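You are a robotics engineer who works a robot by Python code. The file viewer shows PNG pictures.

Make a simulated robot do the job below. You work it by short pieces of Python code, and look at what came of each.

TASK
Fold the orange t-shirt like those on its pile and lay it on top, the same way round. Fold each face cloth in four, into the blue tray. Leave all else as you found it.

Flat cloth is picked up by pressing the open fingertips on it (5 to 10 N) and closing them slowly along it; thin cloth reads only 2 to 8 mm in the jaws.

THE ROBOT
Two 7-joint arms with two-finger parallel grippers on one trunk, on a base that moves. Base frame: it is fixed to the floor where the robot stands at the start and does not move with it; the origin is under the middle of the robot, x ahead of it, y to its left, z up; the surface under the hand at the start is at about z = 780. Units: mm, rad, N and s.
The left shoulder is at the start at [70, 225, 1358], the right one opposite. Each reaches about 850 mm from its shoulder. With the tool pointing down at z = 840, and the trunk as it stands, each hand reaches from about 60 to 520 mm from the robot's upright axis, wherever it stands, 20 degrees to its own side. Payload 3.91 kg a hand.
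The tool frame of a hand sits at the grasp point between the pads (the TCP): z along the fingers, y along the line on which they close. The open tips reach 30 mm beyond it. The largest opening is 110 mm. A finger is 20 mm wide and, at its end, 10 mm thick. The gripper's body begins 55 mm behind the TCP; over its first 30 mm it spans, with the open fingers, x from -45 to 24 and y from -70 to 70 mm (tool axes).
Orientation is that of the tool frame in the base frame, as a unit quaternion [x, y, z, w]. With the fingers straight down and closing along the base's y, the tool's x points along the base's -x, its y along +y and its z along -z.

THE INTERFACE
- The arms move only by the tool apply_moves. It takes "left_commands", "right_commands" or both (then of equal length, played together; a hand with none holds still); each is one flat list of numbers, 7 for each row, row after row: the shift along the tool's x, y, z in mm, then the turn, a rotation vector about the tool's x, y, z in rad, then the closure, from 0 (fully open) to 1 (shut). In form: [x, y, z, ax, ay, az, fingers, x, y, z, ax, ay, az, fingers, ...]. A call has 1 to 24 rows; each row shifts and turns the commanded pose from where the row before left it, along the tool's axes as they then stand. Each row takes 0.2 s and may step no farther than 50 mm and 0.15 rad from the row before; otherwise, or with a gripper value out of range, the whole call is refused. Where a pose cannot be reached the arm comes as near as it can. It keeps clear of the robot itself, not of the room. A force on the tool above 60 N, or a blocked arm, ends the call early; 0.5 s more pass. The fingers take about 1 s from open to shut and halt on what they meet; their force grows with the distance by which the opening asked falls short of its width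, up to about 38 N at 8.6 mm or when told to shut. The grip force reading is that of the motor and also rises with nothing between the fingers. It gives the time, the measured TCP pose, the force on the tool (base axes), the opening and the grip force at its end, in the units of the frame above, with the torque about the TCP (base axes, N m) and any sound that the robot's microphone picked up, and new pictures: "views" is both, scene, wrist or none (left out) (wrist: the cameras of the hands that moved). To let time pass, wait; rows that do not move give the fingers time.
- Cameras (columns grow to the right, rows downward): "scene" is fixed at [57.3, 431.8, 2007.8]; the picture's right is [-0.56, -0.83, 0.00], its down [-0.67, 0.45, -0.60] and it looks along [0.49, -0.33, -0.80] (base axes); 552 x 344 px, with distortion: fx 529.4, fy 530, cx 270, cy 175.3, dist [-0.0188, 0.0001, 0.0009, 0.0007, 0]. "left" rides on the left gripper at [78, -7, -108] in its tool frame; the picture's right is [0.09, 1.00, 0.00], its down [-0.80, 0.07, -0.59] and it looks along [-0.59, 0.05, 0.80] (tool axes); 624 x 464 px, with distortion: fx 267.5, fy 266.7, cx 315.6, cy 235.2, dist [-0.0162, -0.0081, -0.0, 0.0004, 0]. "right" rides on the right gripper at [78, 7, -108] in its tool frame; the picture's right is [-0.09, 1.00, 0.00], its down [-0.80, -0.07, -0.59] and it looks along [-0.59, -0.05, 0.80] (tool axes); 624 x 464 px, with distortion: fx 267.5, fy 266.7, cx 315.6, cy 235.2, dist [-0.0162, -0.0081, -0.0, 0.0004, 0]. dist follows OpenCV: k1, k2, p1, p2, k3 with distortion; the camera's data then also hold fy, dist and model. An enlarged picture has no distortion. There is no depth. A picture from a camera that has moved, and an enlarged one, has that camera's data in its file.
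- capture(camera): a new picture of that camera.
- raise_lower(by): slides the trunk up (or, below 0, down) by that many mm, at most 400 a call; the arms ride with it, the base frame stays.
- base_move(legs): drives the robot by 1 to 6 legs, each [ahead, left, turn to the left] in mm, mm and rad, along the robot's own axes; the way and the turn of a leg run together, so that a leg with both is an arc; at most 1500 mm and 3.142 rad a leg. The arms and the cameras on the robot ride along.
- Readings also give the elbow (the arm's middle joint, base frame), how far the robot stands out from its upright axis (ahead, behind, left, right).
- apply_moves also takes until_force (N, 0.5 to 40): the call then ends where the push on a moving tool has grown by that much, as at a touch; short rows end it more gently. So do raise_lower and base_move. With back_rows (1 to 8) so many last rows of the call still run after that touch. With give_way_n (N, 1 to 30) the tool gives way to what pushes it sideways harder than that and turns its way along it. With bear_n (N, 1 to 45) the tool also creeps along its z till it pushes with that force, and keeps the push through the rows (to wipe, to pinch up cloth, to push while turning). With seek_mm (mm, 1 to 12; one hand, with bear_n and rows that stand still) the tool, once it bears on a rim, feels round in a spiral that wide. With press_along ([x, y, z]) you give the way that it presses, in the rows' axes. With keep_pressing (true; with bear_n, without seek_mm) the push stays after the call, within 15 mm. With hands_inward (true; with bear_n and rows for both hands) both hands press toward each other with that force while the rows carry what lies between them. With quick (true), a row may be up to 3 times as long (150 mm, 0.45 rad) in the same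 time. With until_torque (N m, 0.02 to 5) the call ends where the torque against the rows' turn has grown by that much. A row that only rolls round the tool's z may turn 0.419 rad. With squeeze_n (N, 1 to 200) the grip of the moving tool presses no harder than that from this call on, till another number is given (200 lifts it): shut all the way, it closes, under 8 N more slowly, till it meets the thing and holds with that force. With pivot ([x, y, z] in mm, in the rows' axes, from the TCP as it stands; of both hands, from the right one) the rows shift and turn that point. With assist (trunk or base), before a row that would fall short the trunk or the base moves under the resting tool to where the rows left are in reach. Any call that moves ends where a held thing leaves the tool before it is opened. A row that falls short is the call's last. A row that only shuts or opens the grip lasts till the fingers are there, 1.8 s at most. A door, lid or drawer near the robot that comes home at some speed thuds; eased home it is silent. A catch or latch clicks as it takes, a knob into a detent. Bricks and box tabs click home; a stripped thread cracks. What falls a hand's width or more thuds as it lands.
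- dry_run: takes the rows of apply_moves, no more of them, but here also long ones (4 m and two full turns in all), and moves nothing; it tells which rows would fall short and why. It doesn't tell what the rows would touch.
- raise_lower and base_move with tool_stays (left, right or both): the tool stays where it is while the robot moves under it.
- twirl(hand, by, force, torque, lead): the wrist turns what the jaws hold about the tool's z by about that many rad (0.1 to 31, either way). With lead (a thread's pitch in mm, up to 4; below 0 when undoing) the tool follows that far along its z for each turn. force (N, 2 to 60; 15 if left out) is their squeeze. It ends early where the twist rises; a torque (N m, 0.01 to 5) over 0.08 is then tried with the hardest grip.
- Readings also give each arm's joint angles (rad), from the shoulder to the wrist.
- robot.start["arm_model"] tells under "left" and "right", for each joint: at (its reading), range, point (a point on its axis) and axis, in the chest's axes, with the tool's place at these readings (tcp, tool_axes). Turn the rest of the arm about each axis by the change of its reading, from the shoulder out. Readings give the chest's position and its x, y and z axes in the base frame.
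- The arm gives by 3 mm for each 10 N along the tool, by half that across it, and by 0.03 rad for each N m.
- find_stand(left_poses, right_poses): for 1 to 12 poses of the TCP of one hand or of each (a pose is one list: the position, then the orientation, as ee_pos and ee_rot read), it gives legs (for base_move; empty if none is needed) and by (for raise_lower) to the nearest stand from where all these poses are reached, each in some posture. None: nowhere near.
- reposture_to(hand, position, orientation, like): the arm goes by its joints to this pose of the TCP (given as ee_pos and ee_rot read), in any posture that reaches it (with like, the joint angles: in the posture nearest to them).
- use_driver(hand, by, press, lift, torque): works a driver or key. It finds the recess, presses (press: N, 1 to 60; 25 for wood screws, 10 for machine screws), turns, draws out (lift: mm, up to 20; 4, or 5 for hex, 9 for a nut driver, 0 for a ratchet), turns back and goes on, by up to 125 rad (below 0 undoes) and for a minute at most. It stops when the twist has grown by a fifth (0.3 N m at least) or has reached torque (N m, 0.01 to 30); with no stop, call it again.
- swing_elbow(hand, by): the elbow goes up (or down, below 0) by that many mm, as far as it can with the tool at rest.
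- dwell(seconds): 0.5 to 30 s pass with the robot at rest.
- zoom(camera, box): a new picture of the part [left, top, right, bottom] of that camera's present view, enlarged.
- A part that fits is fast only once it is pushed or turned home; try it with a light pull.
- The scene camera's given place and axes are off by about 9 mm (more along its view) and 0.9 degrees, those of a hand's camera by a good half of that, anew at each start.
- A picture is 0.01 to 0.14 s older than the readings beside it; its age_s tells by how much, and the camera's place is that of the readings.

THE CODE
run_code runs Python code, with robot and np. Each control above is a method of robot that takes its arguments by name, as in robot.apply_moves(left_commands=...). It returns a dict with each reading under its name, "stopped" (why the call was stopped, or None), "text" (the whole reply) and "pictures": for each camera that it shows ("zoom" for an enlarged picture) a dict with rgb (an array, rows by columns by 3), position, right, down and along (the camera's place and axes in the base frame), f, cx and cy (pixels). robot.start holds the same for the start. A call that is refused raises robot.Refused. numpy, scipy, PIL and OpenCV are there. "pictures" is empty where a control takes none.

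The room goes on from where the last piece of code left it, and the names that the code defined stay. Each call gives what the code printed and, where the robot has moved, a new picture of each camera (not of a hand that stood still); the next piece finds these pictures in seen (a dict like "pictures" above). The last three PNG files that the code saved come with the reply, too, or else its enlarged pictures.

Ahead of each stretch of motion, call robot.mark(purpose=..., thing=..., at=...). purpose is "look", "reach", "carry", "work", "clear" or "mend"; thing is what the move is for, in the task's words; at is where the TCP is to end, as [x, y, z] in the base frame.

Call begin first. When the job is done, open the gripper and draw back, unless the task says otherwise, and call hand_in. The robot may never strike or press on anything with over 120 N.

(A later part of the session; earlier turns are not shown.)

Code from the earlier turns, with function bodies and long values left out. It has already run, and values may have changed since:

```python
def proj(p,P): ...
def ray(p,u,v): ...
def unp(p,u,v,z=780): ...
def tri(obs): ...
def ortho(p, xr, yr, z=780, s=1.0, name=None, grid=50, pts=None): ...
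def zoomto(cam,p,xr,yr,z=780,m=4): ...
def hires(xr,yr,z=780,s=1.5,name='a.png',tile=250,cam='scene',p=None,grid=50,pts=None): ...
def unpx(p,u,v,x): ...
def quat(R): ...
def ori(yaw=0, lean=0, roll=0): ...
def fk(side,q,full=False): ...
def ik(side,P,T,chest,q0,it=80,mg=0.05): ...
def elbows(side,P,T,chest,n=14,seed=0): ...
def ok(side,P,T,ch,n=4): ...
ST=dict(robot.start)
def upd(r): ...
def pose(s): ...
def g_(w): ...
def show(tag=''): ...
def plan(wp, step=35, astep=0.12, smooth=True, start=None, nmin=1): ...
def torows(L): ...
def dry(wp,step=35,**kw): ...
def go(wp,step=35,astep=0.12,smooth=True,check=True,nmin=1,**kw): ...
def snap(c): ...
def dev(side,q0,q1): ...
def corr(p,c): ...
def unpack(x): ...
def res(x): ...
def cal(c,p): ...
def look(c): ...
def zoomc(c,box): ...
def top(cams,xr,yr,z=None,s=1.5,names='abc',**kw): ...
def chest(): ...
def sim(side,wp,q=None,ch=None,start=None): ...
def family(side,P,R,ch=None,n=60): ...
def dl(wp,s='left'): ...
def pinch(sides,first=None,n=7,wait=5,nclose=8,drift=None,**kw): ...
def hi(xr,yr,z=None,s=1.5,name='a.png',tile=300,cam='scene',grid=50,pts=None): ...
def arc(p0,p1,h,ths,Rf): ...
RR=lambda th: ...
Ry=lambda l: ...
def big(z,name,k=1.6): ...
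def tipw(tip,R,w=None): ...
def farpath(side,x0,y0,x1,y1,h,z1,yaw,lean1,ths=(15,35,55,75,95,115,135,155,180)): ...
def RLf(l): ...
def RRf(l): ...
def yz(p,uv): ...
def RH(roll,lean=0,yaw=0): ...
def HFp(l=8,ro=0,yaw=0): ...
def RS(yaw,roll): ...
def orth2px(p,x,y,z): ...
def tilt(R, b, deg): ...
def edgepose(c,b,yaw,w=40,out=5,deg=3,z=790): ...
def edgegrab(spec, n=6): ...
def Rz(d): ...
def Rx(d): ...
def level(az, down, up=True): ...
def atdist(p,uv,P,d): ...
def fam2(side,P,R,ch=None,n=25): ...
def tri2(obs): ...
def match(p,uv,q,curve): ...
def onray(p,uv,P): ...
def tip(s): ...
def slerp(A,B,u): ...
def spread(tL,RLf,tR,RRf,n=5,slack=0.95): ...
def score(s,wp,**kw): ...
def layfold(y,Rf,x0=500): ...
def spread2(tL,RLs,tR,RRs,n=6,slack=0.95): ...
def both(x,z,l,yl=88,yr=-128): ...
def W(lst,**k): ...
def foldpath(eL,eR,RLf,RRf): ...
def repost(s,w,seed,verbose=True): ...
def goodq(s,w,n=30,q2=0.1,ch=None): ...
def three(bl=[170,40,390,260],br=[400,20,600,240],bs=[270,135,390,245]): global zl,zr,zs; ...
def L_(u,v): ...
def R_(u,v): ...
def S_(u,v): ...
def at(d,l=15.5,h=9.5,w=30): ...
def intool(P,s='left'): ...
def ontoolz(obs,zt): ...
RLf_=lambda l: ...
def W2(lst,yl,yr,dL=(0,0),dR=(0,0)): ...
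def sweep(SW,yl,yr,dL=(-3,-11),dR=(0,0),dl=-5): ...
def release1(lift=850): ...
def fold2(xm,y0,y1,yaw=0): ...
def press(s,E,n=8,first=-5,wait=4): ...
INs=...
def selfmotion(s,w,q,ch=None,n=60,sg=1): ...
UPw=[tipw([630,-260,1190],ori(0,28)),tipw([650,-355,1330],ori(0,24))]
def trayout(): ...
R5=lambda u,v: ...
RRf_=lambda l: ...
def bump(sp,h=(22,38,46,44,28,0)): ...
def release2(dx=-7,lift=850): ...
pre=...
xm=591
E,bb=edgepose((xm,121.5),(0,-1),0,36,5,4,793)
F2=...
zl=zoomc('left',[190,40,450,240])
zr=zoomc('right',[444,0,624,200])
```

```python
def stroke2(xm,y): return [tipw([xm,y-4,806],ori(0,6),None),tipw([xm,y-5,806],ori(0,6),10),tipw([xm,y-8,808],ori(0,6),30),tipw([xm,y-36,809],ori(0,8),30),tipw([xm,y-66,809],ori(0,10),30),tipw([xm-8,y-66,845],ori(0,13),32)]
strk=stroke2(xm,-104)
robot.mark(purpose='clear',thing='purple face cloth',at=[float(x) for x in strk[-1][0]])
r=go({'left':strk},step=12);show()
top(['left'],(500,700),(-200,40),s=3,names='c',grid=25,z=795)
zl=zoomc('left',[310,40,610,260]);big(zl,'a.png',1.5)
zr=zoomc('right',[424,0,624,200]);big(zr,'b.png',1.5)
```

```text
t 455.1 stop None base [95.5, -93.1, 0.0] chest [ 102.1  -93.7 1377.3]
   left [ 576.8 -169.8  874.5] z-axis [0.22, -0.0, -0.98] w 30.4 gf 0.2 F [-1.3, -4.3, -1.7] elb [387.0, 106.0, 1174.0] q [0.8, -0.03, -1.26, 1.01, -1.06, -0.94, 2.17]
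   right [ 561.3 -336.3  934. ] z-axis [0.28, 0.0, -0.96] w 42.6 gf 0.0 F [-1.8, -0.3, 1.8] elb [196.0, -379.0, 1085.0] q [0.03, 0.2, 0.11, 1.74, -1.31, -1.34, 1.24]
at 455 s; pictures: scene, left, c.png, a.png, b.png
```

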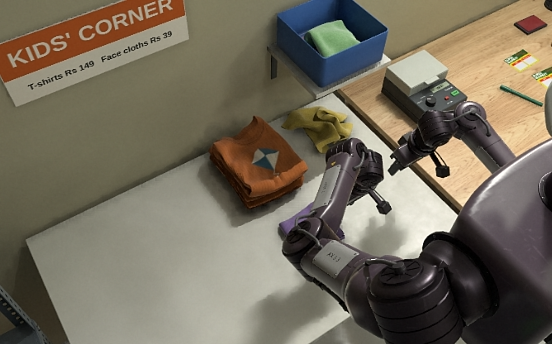

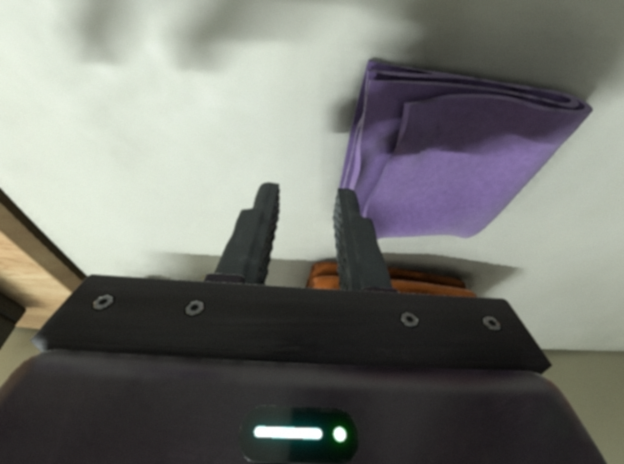

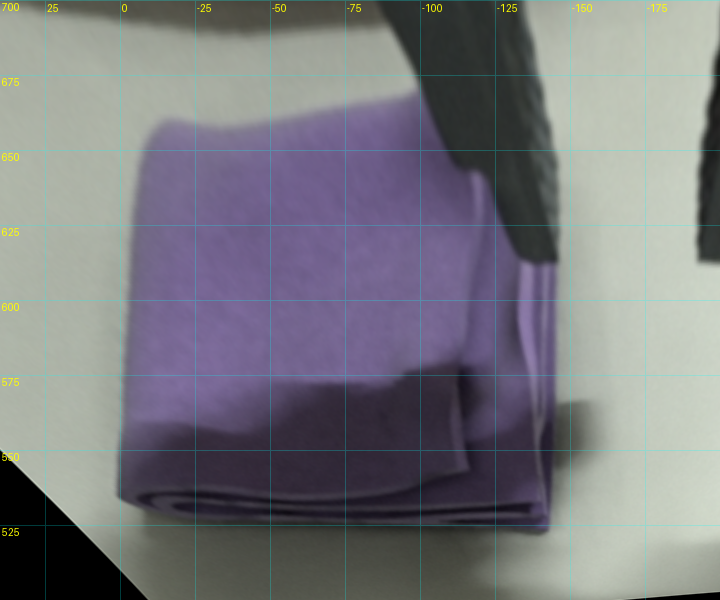

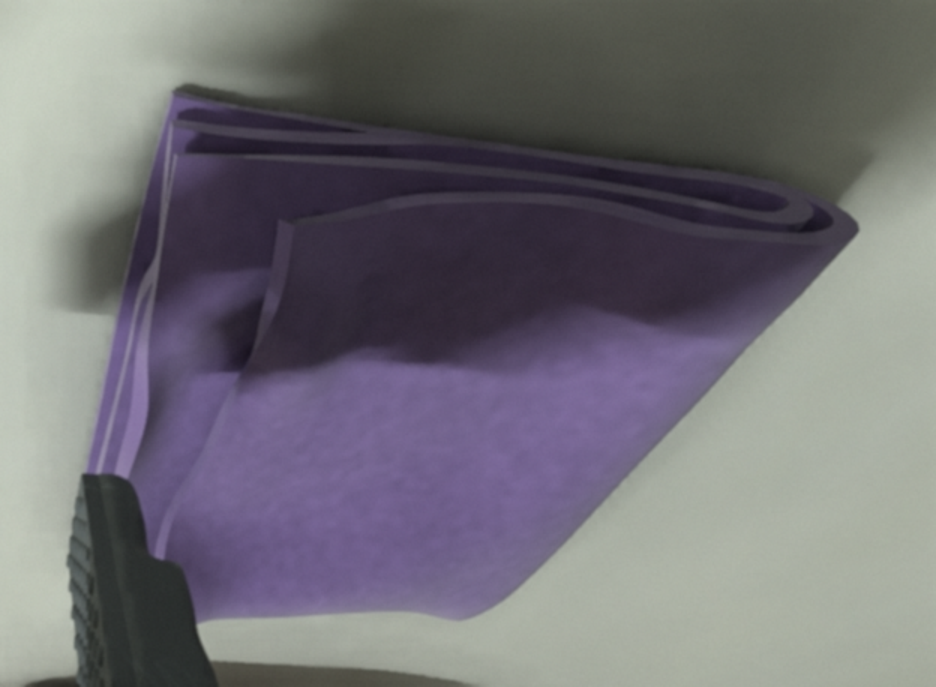

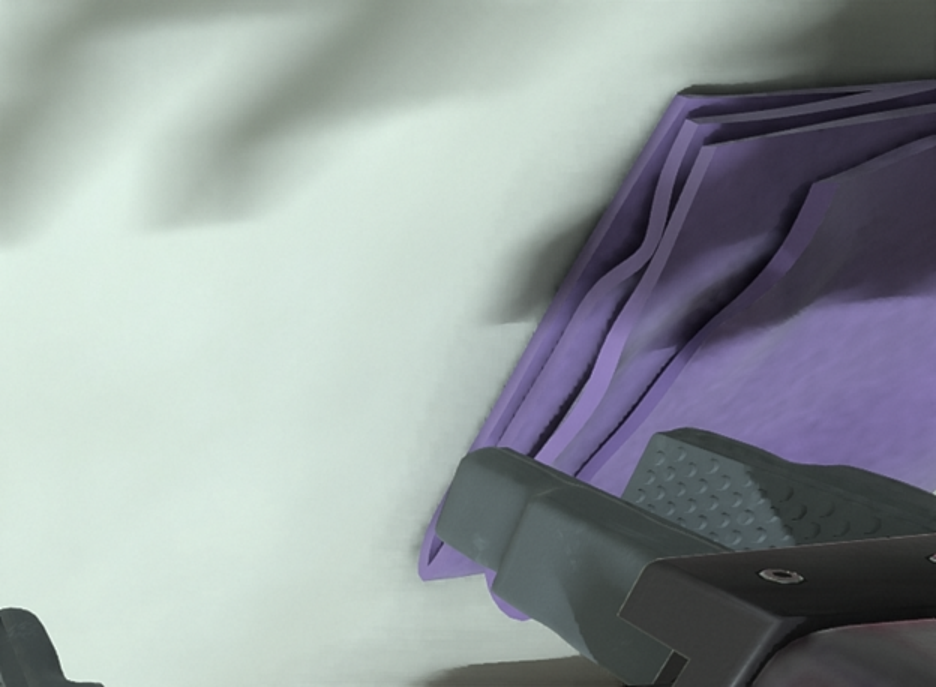

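```python
Rn=ori(-3,12,-6)
wp={'left':[tipw([570,-60,885],ori(6,16),40),tipw([550,80,915],ori(10,21),45),tipw([540,175,925],ori(10,25),45)],
    'right':[tipw([575,-290,895],ori(0,15),44),tipw([586,-160,870],ori(0,13,-3),44),tipw([591,-27,835],Rn,44)]}
LIFT=[tipw([594,-56,830],ori(-3,14,-4)),tipw([600,-95,890],ori(0,20)),tipw([615,-150,985],ori(0,30))]
print(score('right',wp['right']+[tipw([591,-27,800],Rn,44)]),'|',score('right',wp['right']+[tipw([591,-27,800],Rn,44)]+LIFT))
robot.mark(purpose='reach',thing='purple face cloth',at=[float(x) for x in tipw([591,-27,801],Rn)[0]])
r=go(wp,step=38);show()
top(['right'],(500,700),(-200,40),s=3,names='a',grid=25,z=797)
hi((500,700),(-200,40),s=3,name='b.png',z=797,grid=25)
```

```text
err 0 marg 0.17(j5) q2min -0.15 elbY -383..-260 end [0.57, -0.15, -0.98, 0.83, -0.47, -1.22, 1.42] | err 0 marg 0.17(j5) q2min -0.15 elbY -389..-260 end [0.3, 0.27, -0.6, 1.82, -0.79, -1.45, 1.43]
 t 457.9 stop None base [95.5, -93.1, -0.002] chest [ 102.   -90.4 1378. ]
   left [526.9 172.8 953.9] z-axis [0.42, 0.08, -0.91] w 44.2 gf 0.0 F [-0.8, -1.5, -2.6] elb [248.0, 397.0, 1260.0] q [0.53, 1.14, -1.05, 2.03, -0.89, -0.85, 2.18]
   right [584.3 -22.9 863.8] z-axis [0.21, -0.12, -0.97] w 42.6 gf 0.1 F [-1.5, -0.1, -1.4] elb [324.0, -270.0, 1126.0] q [0.52, -0.11, -0.9, 1.02, -0.5, -1.36, 1.39]
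at 458 s; pictures: scene, right, left, a.png, b.png
```

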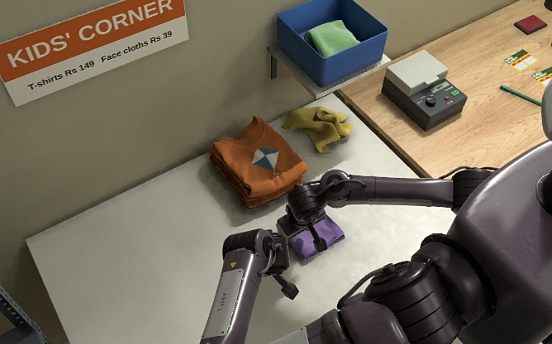

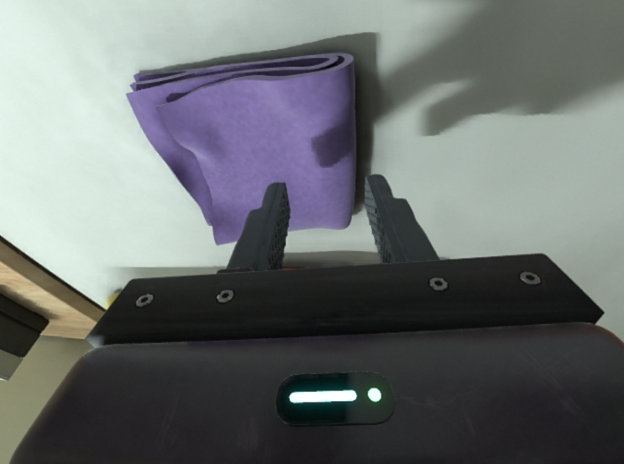

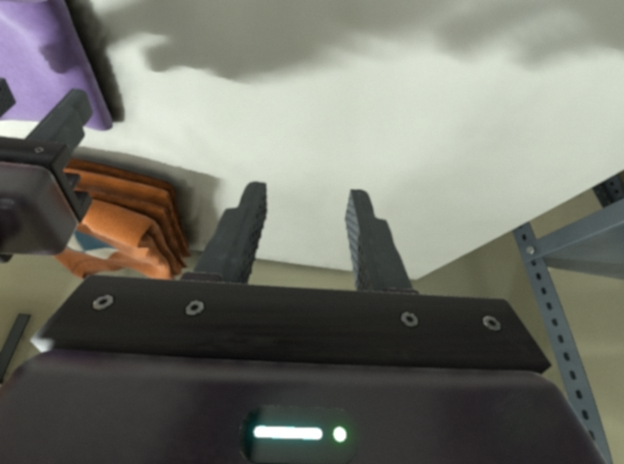

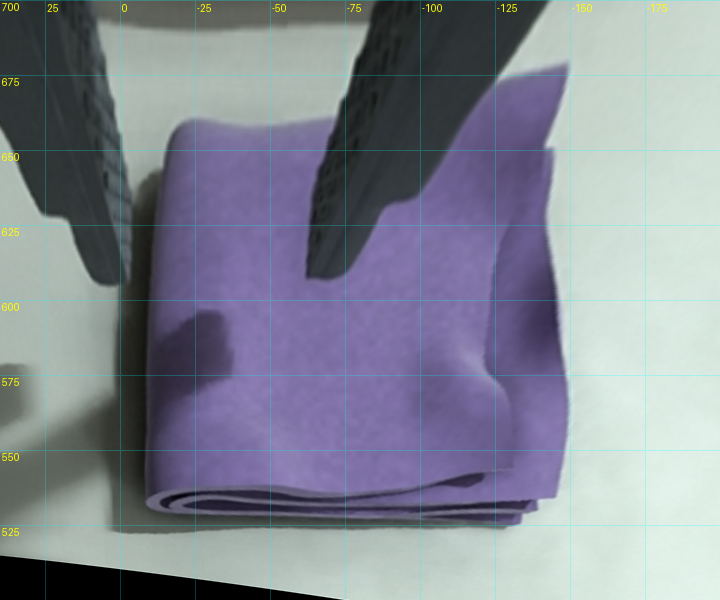

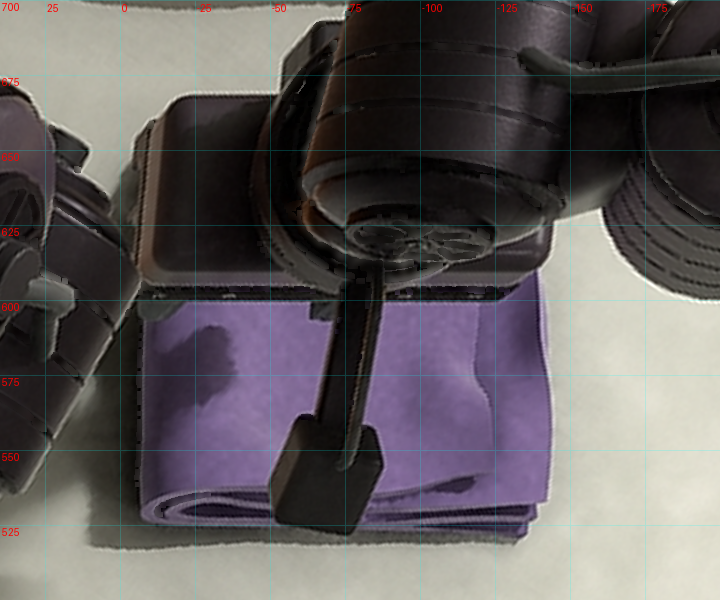

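```python
go({'right':[tipw([590,-27,801],Rn,44)]},step=15)
r=pinch(['right'],first={'right':[0,0,-4]},drift={'right':[0,-15,0]},wait=4,nclose=6,n=6);show()
if ST['right_grip_width']>7:
    robot.mark(purpose='carry',thing='purple face cloth',at=[886,-290,1180])
    r=go({'right':LIFT},step=24)
    r=upd(robot.raise_lower(by=62));show()
    zs=zoomc('scene',[280,130,380,220]);big(zs,'b.png',1.6)
    print(dry({'right':UPw+INs})[:200])
```

```text
t 462.5 stop None base [95.6, -93.1, 0.0] chest [ 101.3  -89.4 1378. ]
   left [526.7 174.  953.6] z-axis [0.42, 0.08, -0.91] w 44.2 gf 0.0 F [-0.7, -1.8, -1.2] elb [248.0, 397.0, 1261.0] q [0.53, 1.14, -1.05, 2.03, -0.89, -0.85, 2.18]
   right [585.1 -38.  822.4] z-axis [0.2, -0.11, -0.97] w 10.9 gf 35.0 F [0.3, 2.8, 4.9] elb [327.0, -274.0, 1127.0] q [0.53, -0.09, -0.95, 0.91, -0.44, -1.23, 1.37]
 t 466.4 stop None base [95.6, -93.1, 0.0] chest [ 102.1  -90.9 1439.7]
   left [ 526.3  173.3 1014.7] z-axis [0.41, 0.08, -0.91] w 44.2 gf 0.0 F [-1.2, -3.7, -1.2] elb [247.0, 398.0, 1323.0] q [0.53, 1.14, -1.05, 2.03, -0.88, -0.85, 2.18]
   right [ 600.3 -151.  1070.3] z-axis [0.5, -0.0, -0.87] w 10.7 gf 33.3 F [-0.7, 0.6, -1.0] elb [263.0, -391.0, 1164.0] q [0.28, 0.28, -0.6, 1.84, -0.72, -1.44, 1.37]
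every row is in reach
at 467 s; pictures: scene, right, left, b.png
```

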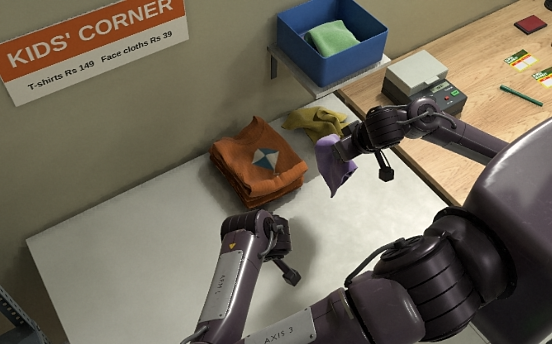

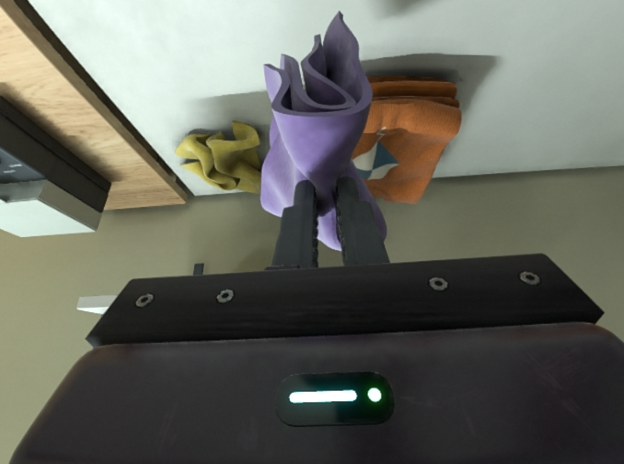

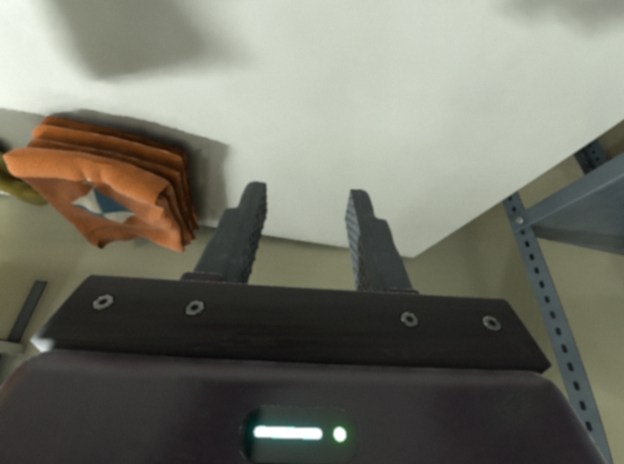

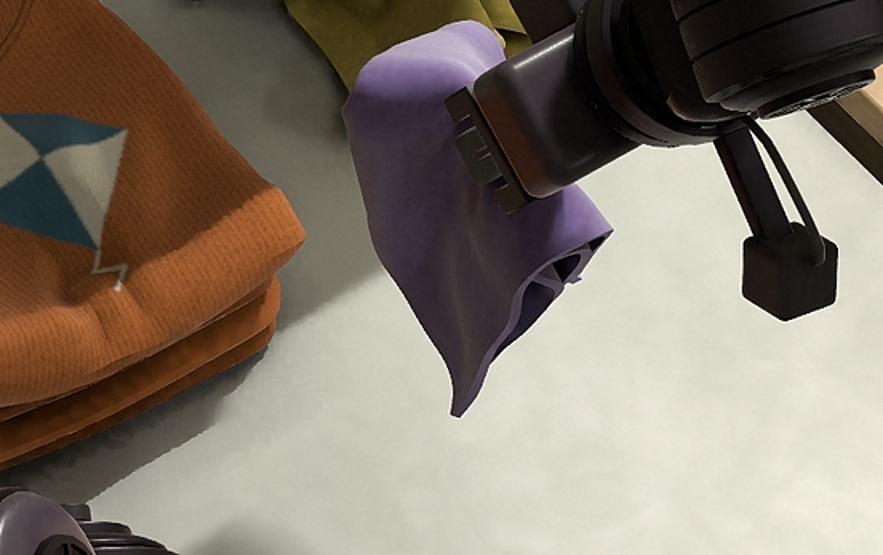

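```python
r=go({'right':UPw},step=40);show()
r=upd(robot.base_move(legs=[[140,0,0]]))
INw=[tipw([862,-370,1332],ori(0,18,-3)),tipw([891,-372,1305],ori(0,13,-9)),tipw([891,-372,1268],ori(0,11,-14))]
print(score('right',INw))
r=go({'right':INw},step=25);show()
zr=zoomc('right',[190,0,450,200]);big(zr,'a.png',1.5)
zs=zoomc('scene',[270,0,400,90]);big(zs,'b.png',1.6)
```

```text
t 472.4 stop None base [95.6, -93.1, -0.002] chest [ 102.1  -92.1 1440.1]
   left [ 526.4  172.9 1015.9] z-axis [0.42, 0.08, -0.91] w 44.2 gf 0.1 F [-0.2, -2.2, -3.7] elb [247.0, 398.0, 1324.0] q [0.53, 1.14, -1.05, 2.03, -0.88, -0.85, 2.18]
   right [ 637.7 -354.9 1358.6] z-axis [0.41, 0.0, -0.91] w 10.7 gf 33.2 F [-0.9, 0.1, 0.4] elb [308.0, -543.0, 1580.0] q [2.4, 0.91, -2.1, 1.86, -1.3, 0.18, 2.47]
err 0 marg 0.12(j5) q2min 0.35 elbY -542..-407 end [2.1, 0.35, -2.28, 1.1, -1.34, 0.36, 2.2]
 t 476.7 stop None base [235.7, -91.4, -0.001] chest [ 243.4  -91.2 1439.7]
   left [ 666.8  173.5 1015.4] z-axis [0.41, 0.08, -0.91] w 44.2 gf 0.1 F [-1.9, -0.6, -1.4] elb [386.0, 398.0, 1324.0] q [0.53, 1.14, -1.05, 2.03, -0.88, -0.85, 2.18]
   right [ 885.2 -363.7 1296.8] z-axis [0.19, -0.24, -0.95] w 10.4 gf 32.1 F [-0.1, -0.2, -1.0] elb [560.0, -409.0, 1574.0] q [2.1, 0.36, -2.26, 1.11, -1.35, 0.34, 2.2]
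at 477 s; pictures: scene, right, left, a.png, b.png
```

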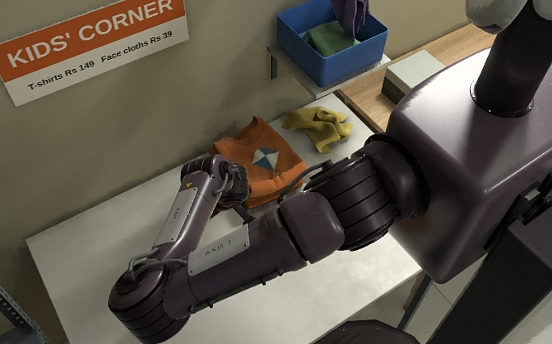

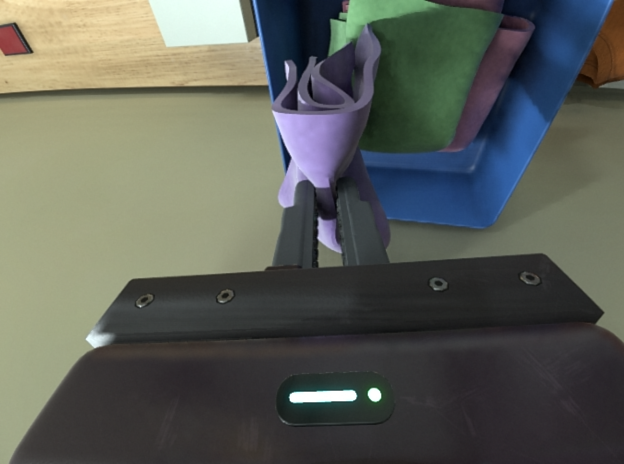

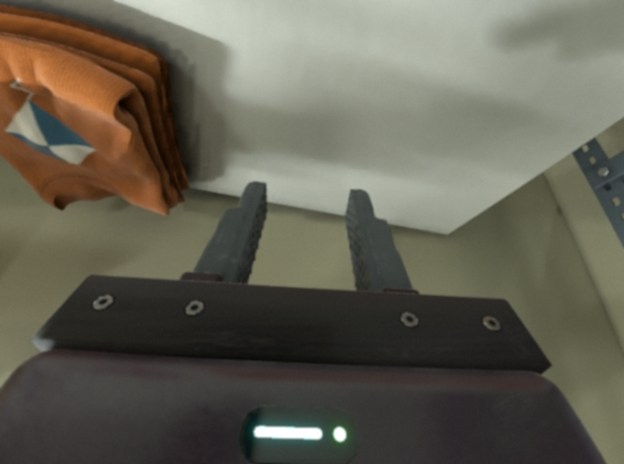

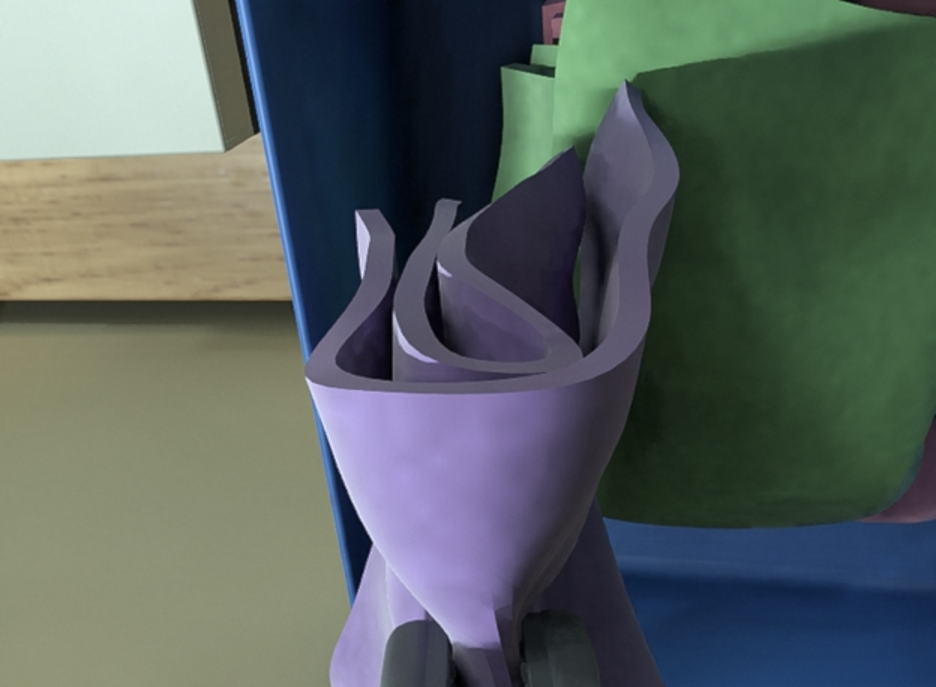

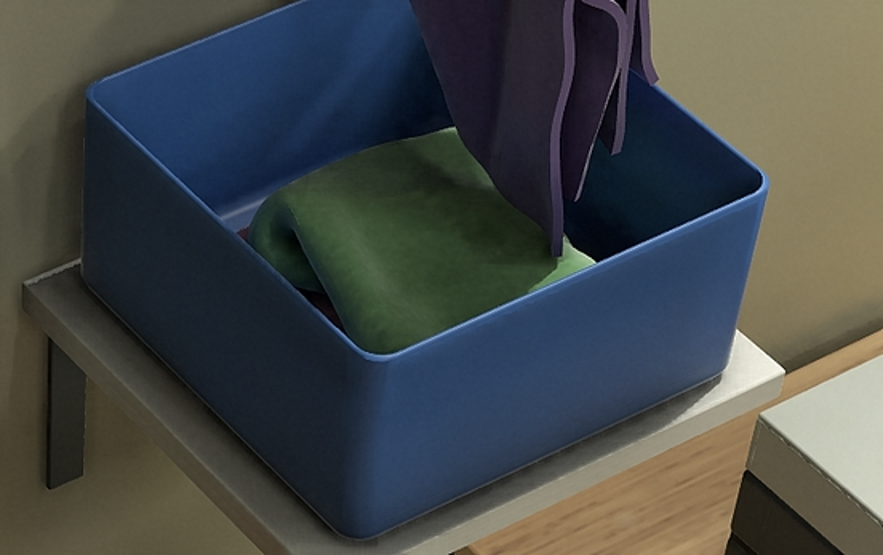

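```python
P,e=tri2([(zr,627/1.5,82/1.5),S_(557,257)]);print(P,e,tip('right'))
LAYT=[tipw([891,-366,1248],ori(0,11,-14)),tipw([891,-343,1228],ori(0,11,-13)),tipw([891,-318,1200],ori(0,12,-9)),tipw([891,-298,1174],ori(0,12,-4)),tipw([891,-287,1154],ori(0,12,0))]
print(score('right',LAYT))
r=go({'right':LAYT},step=14);show()
zr=zoomc('right',[60,0,460,260]);big(zr,'a.png',1.5)
zs=zoomc('scene',[270,0,400,90]);big(zs,'b.png',1.6)
```

```text
[ 831.4 -364.6 1129.7] [2.2, 1.0] [ 890.9 -370.9 1268.2]
err 0 marg 0.12(j5) q2min 0.33 elbY -421..-400 end [1.87, 0.4, -2.15, 1.18, -1.09, 0.27, 2.39]
 t 480.3 stop None base [235.8, -91.4, -0.001] chest [ 243.2  -91.4 1439.2]
   left [ 666.8  173.3 1015.6] z-axis [0.41, 0.08, -0.91] w 44.2 gf 0.1 F [-1.6, -1.5, -1.4] elb [387.0, 398.0, 1323.0] q [0.53, 1.14, -1.05, 2.03, -0.89, -0.85, 2.18]
   right [ 884.4 -287.2 1183.7] z-axis [0.21, 0.0, -0.98] w 9.9 gf 31.2 F [-1.1, 0.9, 1.8] elb [578.0, -425.0, 1513.0] q [1.87, 0.42, -2.14, 1.21, -1.09, 0.26, 2.39]
at 480 s; pictures: scene, right, a.png, b.png
```

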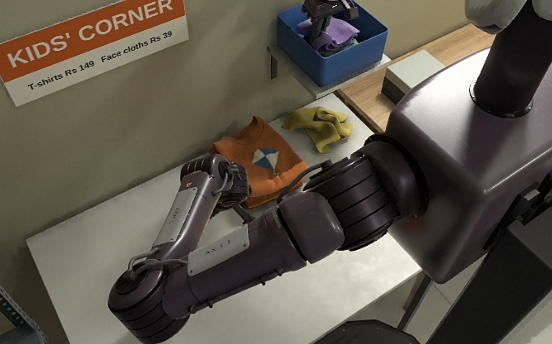

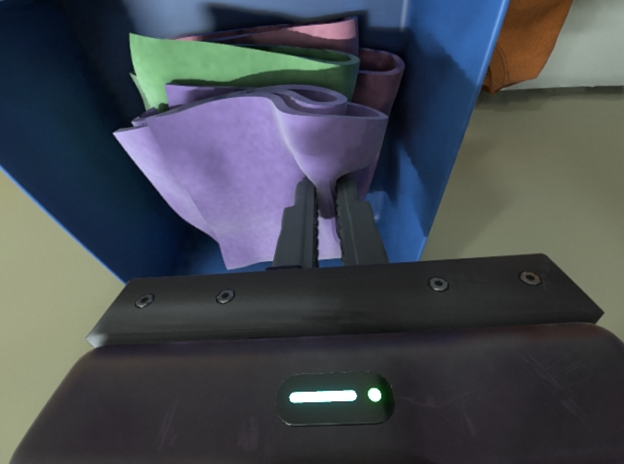

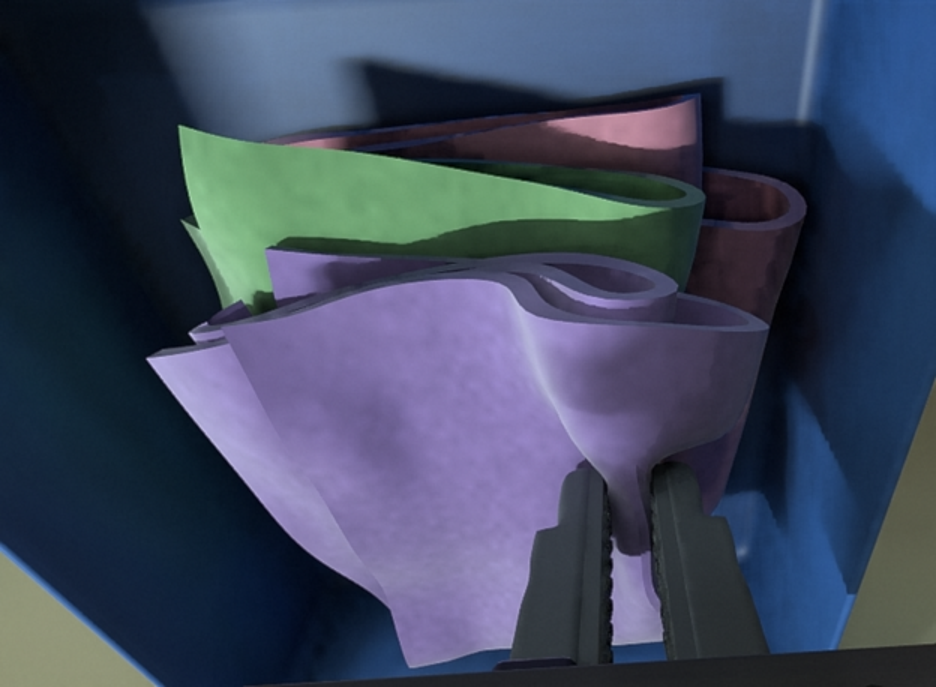

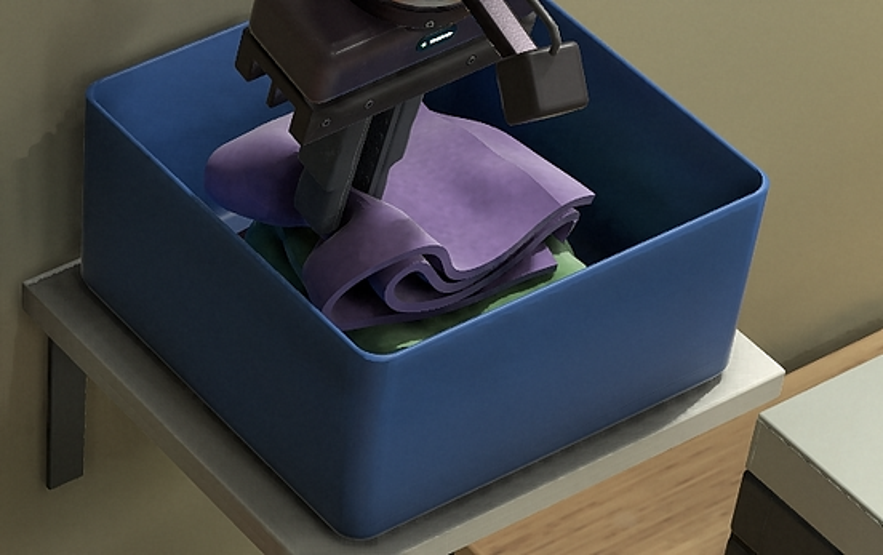

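```python
r=go({'right':[tipw([891,-278,1152],ori(0,12)),tipw([891,-270,1146],ori(0,12))]},step=6);show()
zr=zoomc('right',[60,0,460,260]);big(zr,'c.png',1.5)
t=tip('right');R=pose('right')[1]
wp={'right':[tipw(t+[0,0,0],R,13),tipw(t+[0,0,2],R,21),tipw(t+[0,0,8],R,28),tipw(t+[0,-1,55],R,28),tipw([884,-285,1250],ori(0,14),34),tipw([870,-300,1295],ori(0,14),34)]}
robot.mark(purpose='clear',thing='purple face cloth',at=[float(x) for x in wp['right'][-1][0]])
r=go(wp,step=20);show()
top(['right'],(780,1010),(-450,-210),z=1135,s=3,names='a',grid=50)
zs=zoomc('scene',[270,0,400,90]);big(zs,'b.png',1.6)
```

```text
t 482.3 stop None base [235.8, -91.4, 0.001] chest [ 243.   -91.3 1439.2]
   left [ 666.6  173.4 1015.6] z-axis [0.41, 0.08, -0.91] w 44.2 gf 0.0 F [-1.8, -1.6, -1.5] elb [386.0, 398.0, 1323.0] q [0.53, 1.14, -1.05, 2.03, -0.89, -0.85, 2.18]
   right [ 885.4 -271.2 1176.6] z-axis [0.21, -0.01, -0.98] w 9.9 gf 31.1 F [-0.7, -0.2, 0.2] elb [583.0, -414.0, 1508.0] q [1.85, 0.38, -2.12, 1.18, -1.1, 0.24, 2.42]
 t 484.5 stop None base [235.7, -91.4, 0.001] chest [ 242.8  -91.5 1441. ]
   left [ 666.8  173.3 1015.4] z-axis [0.41, 0.08, -0.91] w 44.2 gf 0.0 F [-1.1, -1.1, -1.3] elb [387.0, 398.0, 1324.0] q [0.52, 1.14, -1.05, 2.03, -0.88, -0.85, 2.17]
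   right [ 862.6 -301.2 1323.1] z-axis [0.24, 0.01, -0.97] w 33.8 gf 0.1 F [-0.6, 0.7, -0.5] elb [540.0, -446.0, 1580.0] q [2.14, 0.5, -2.08, 1.31, -1.3, 0.37, 2.36]
at 485 s; pictures: scene, right, c.png, a.png, b.png
```

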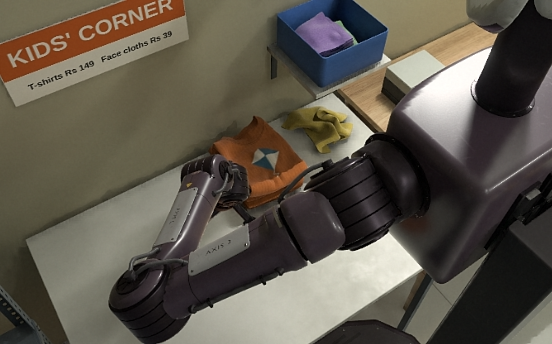

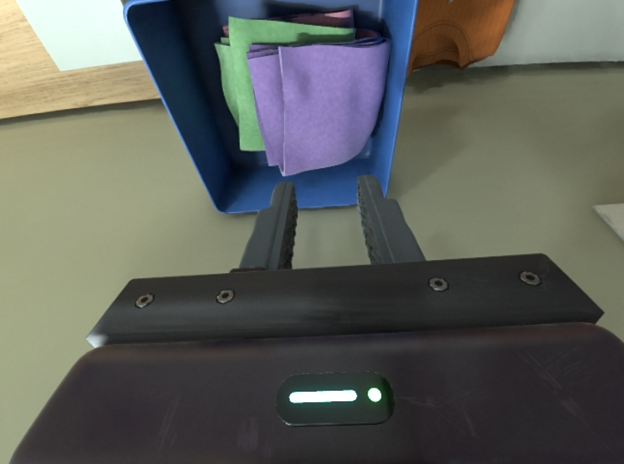

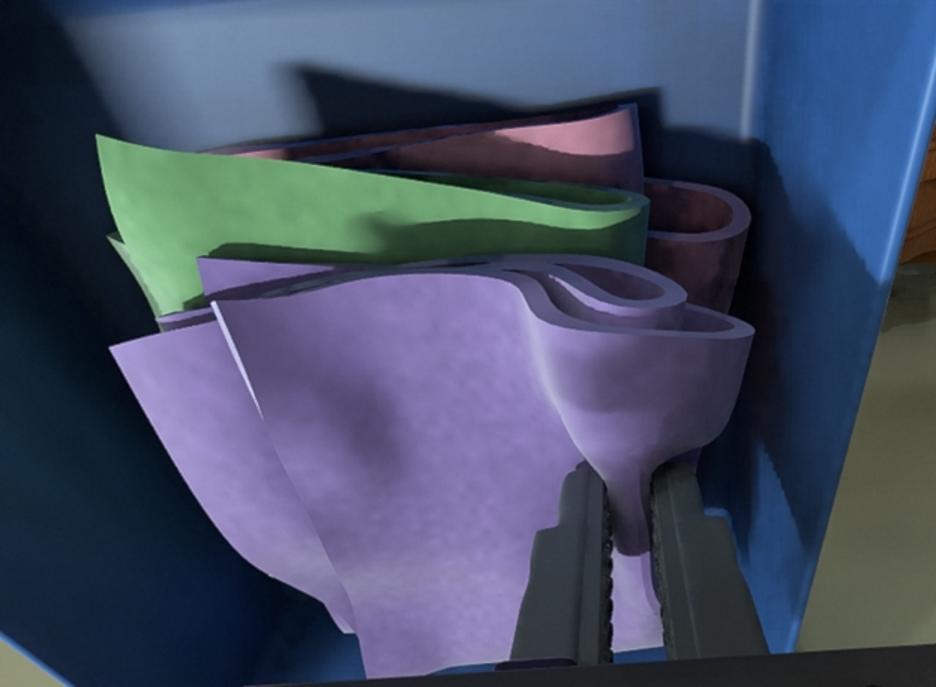

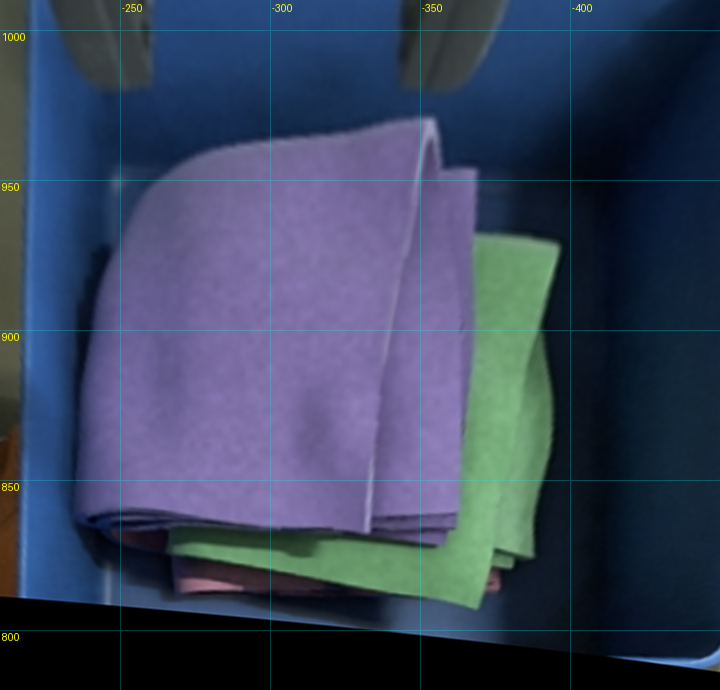

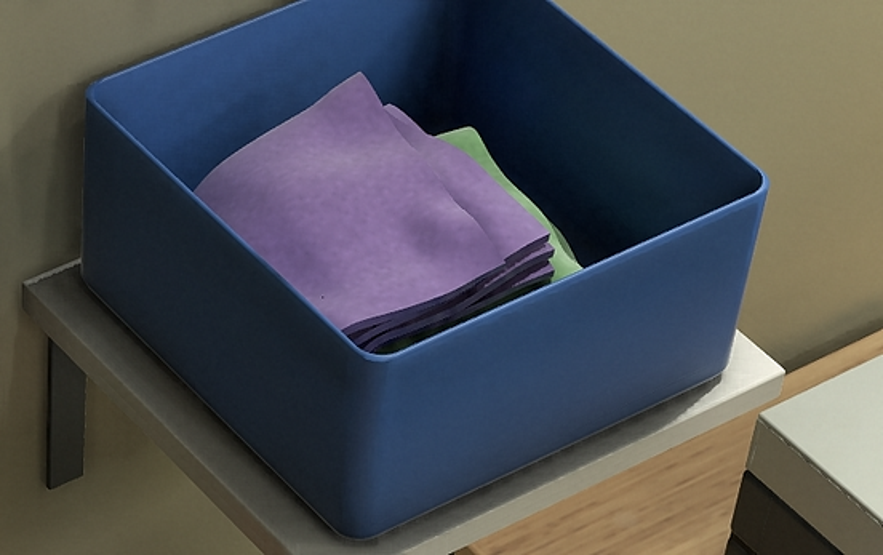

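```python
zs=zoomc('scene',[278,98,362,160]);big(zs,'b.png',1.8)
wD=[tipw([740,-275,1250],ori(0,22),36),tipw([700,-230,1120],ori(0,32),36),tipw([700,-215,1010],ori(0,34),36)]
print(score('right',wD));q=sim('right',wD)[-1][1];o=selfmotion('right',wD[-1],q,sg=-1);print([(int(a[1][2]),np.round(a[0][[2,4,5,6]],1).tolist()) for a in o[::6]])
print(dry({'right':wD})[:200])
```

```text
err 0 marg 0.00(j7) q2min 0.48 elbY -523..-443 end [1.51, 0.6, -2.17, 2.01, -0.81, -0.87, 2.79]
[(1404, [-2.1, -0.8, -0.9, 2.8]), (1353, [-1.8, -0.9, -1.0, 2.5]), (1308, [-1.5, -0.8, -1.1, 2.3]), (1270, [-1.2, -0.8, -1.1, 2.1]), (1238, [-1.0, -0.6, -1.2, 1.8]), (1213, [-0.8, -0.4, -1.2, 1.4]), (1194, [-0.7, -0.1, -1.2, 1.1]), (1178, [-0.7, 0.1, -1.2, 0.7]), (1162, [-0.7, 0.4, -1.2, 0.4]), (1149, [-0.6, 0.7, -1.2, -0.0])]
every row is in reach
at 485 s; pictures: scene, b.png
```

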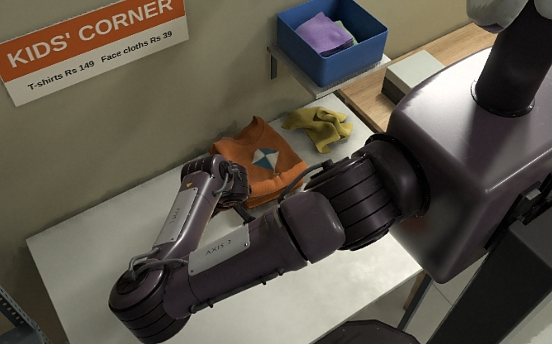

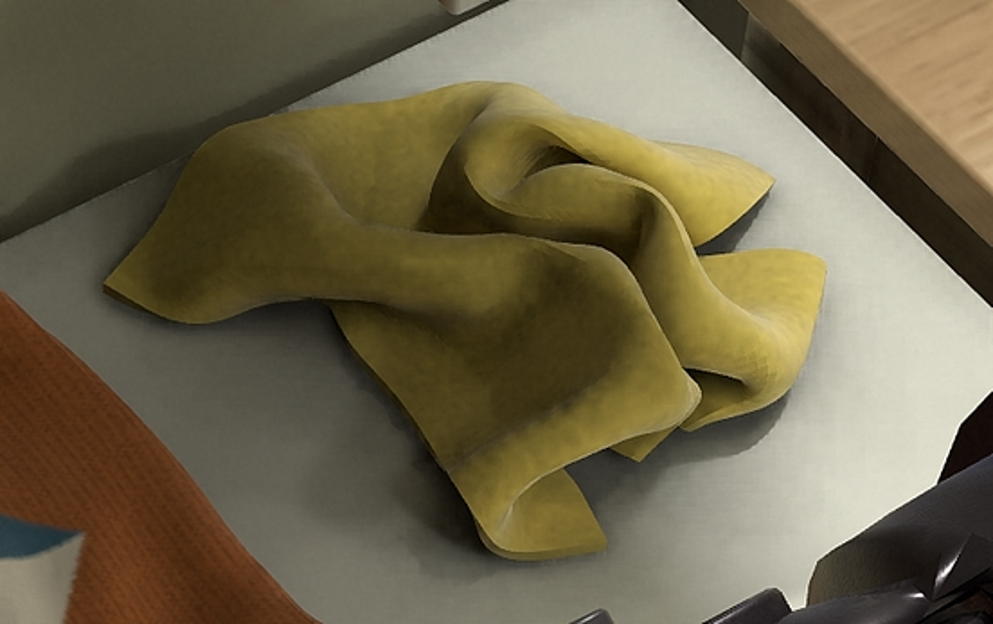

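```python
robot.mark(purpose='reach',thing='yellow face cloth',at=[775,-280,815])
wD=[tipw([745,-285,1255],ori(0,20),36),tipw([715,-255,1130],ori(0,27),36),tipw([715,-245,1000],ori(0,30),36)]
print(score('right',wD))
r=go({'right':wD},step=45);show()
el=ST['right_elbow'][2]
r=upd(robot.swing_elbow(hand='right',by=float(1185-el)))
r=upd(robot.raise_lower(by=-62))
wp={'right':[tipw([758,-278,850],ori(0,23),34)]}
print(score('right',wp['right']))
r=go(wp,step=30);show()
zr=zoomc('right',[200,70,440,250]);big(zr,'a.png',1.5)
zs=zoomc('scene',[305,125,350,160]);big(zs,'b.png',1.6)
```

```text
err 0 marg 0.10(j7) q2min 0.48 elbY -527..-443 end [1.63, 0.61, -2.32, 1.97, -0.69, -0.7, 2.74]
 t 487.8 stop None base [235.7, -91.4, 0.001] chest [ 242.   -91.7 1440.2]
   left [ 666.6  173.1 1015.6] z-axis [0.41, 0.08, -0.91] w 44.2 gf 0.1 F [-0.9, -2.9, -2.7] elb [387.0, 398.0, 1323.0] q [0.52, 1.14, -1.05, 2.03, -0.88, -0.85, 2.18]
   right [ 702.  -244.7 1025.6] z-axis [0.5, 0.0, -0.86] w 33.8 gf 0.1 F [-1.6, 1.2, 1.8] elb [535.0, -509.0, 1401.0] q [1.44, 0.75, -2.07, 1.96, -0.76, -0.77, 2.57]
err 0 marg 0.55(j4) q2min 0.50 elbY -472..-454 end [0.2, 0.5, -0.54, 1.56, -0.63, -1.02, 1.21]
 t 493.0 stop None base [235.8, -91.4, 0.001] chest [ 241.9  -91.6 1378. ]
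   left [667.1 173.3 953.9] z-axis [0.41, 0.08, -0.91] w 44.2 gf 0.1 F [0.5, -3.4, -3.6] elb [387.0, 398.0, 1261.0] q [0.53, 1.14, -1.05, 2.03, -0.89, -0.84, 2.18]
   right [ 746.7 -277.7  877.1] z-axis [0.39, 0.0, -0.92] w 33.8 gf 0.0 F [-1.8, 0.2, -0.4] elb [373.0, -454.0, 1119.0] q [0.19, 0.51, -0.53, 1.57, -0.61, -1.02, 1.2]
at 493 s; pictures: scene, right, left, a.png, b.png
```

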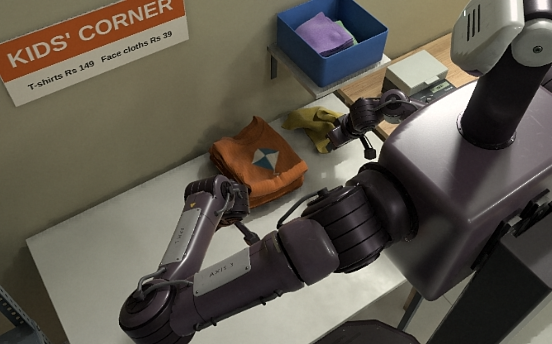

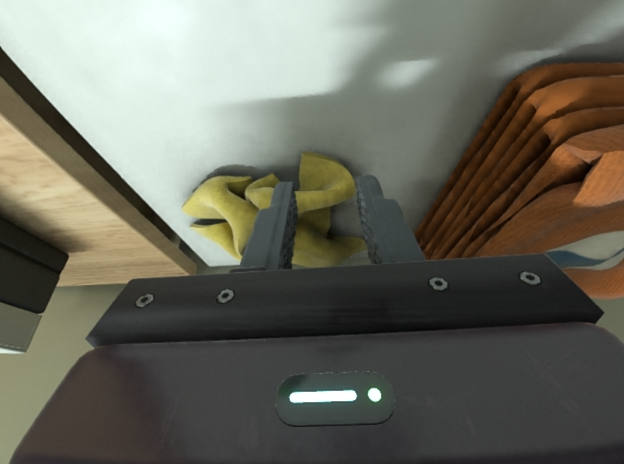

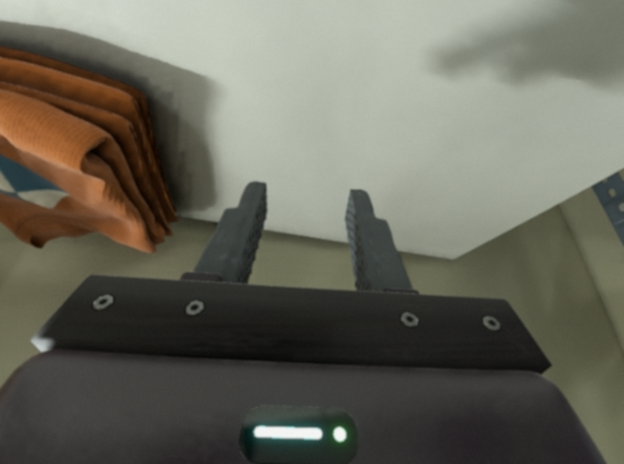

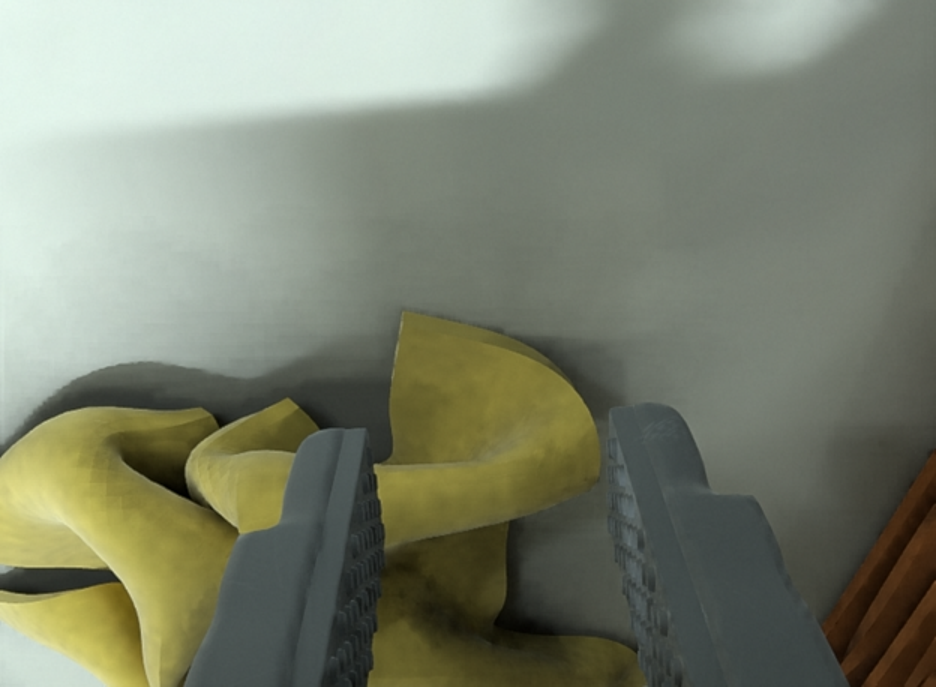

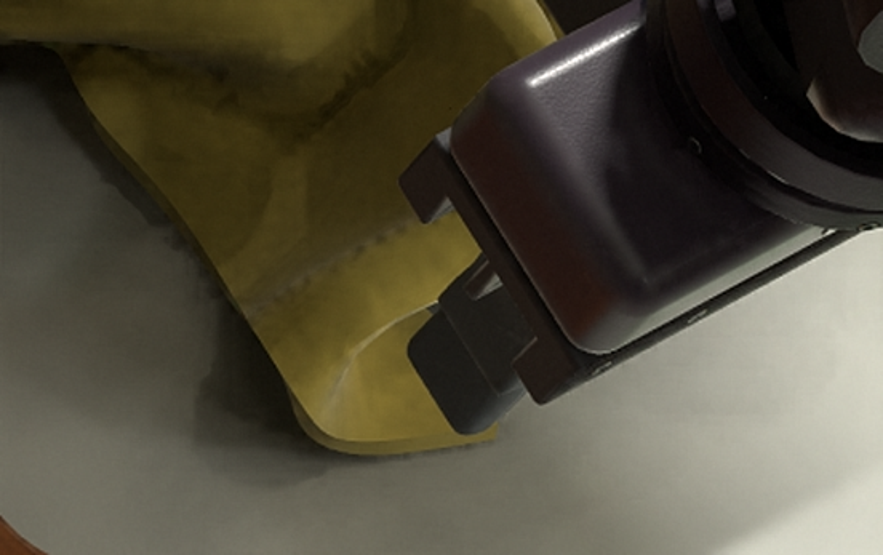

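```python
show()
R5=lambda u,v:(zr,u/1.5,v/1.5)
print('corner',tri2([R5(405,316),S_(497,430)]),unp(*R5(404,313),783),unp(*R5(402,324),786))
cur=[S_(*q)[1:] for q in ((497,425),(440,438),(380,443),(335,440),(305,415),(290,380),(270,345),(245,312))]
for q in ((450,335),(510,352),(560,385),(592,430),(598,475)): print('edge1',match(zr,R5(*q)[1:],zs,cur))
print('edge2',[np.round(unp(*R5(*q),786)).tolist() for q in ((400,340),(393,380),(390,420),(392,455))])
cur=[S_(*q)[1:] for q in ((335,400),(350,360),(380,335),(410,315),(438,302))]
for q in ((520,440),(480,460),(430,464),(385,464)): print('hood',match(zr,R5(*q)[1:],zs,cur))
```

```text
t 493.0 stop None base [235.8, -91.4, 0.001] chest [ 241.9  -91.6 1378. ]
   left [667.1 173.3 953.9] z-axis [0.41, 0.08, -0.91] w 44.2 gf 0.1 F [0.5, -3.4, -3.6] elb [387.0, 398.0, 1261.0] q [0.53, 1.14, -1.05, 2.03, -0.89, -0.84, 2.18]
   right [ 746.7 -277.7  877.1] z-axis [0.39, 0.0, -0.92] w 33.8 gf 0.0 F [-1.8, 0.2, -0.4] elb [373.0, -454.0, 1119.0] q [0.19, 0.51, -0.53, 1.57, -0.61, -1.02, 1.2]
corner (array([ 779.1, -292.8,  786.2]), [4.8, 4.8]) [ 782.8 -293.9  783. ] [ 783.  -294.4  786. ]
edge1 (array([ 824.2, -286.8,  746. ]), 0.30000000000000004)
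edge1 (array([ 806.4, -271.9,  772.6]), 0.2)
edge1 (array([ 799.6, -261.8,  790.9]), 0.1)
edge1 (array([ 798.9, -256.3,  805.1]), 0.30000000000000004)
edge1 (array([ 807.1, -255.4,  810.6]), 0.1)
edge2 [[787.0, -295.0, 786.0], [799.0, -298.0, 786.0], [811.0, -301.0, 786.0], [824.0, -302.0, 786.0]]
hood (array([ 792.4, -271.7,  811.9]), 0.30000000000000004)
hood (array([ 787.9, -279.9,  820.1]), 0.1)
hood (array([ 795.4, -289.1,  811.2]), 15.5)
hood (array([ 804.3, -298.4,  800.1]), 30.900000000000002)
at 493 s; pictures: none, as the robot has not moved
```

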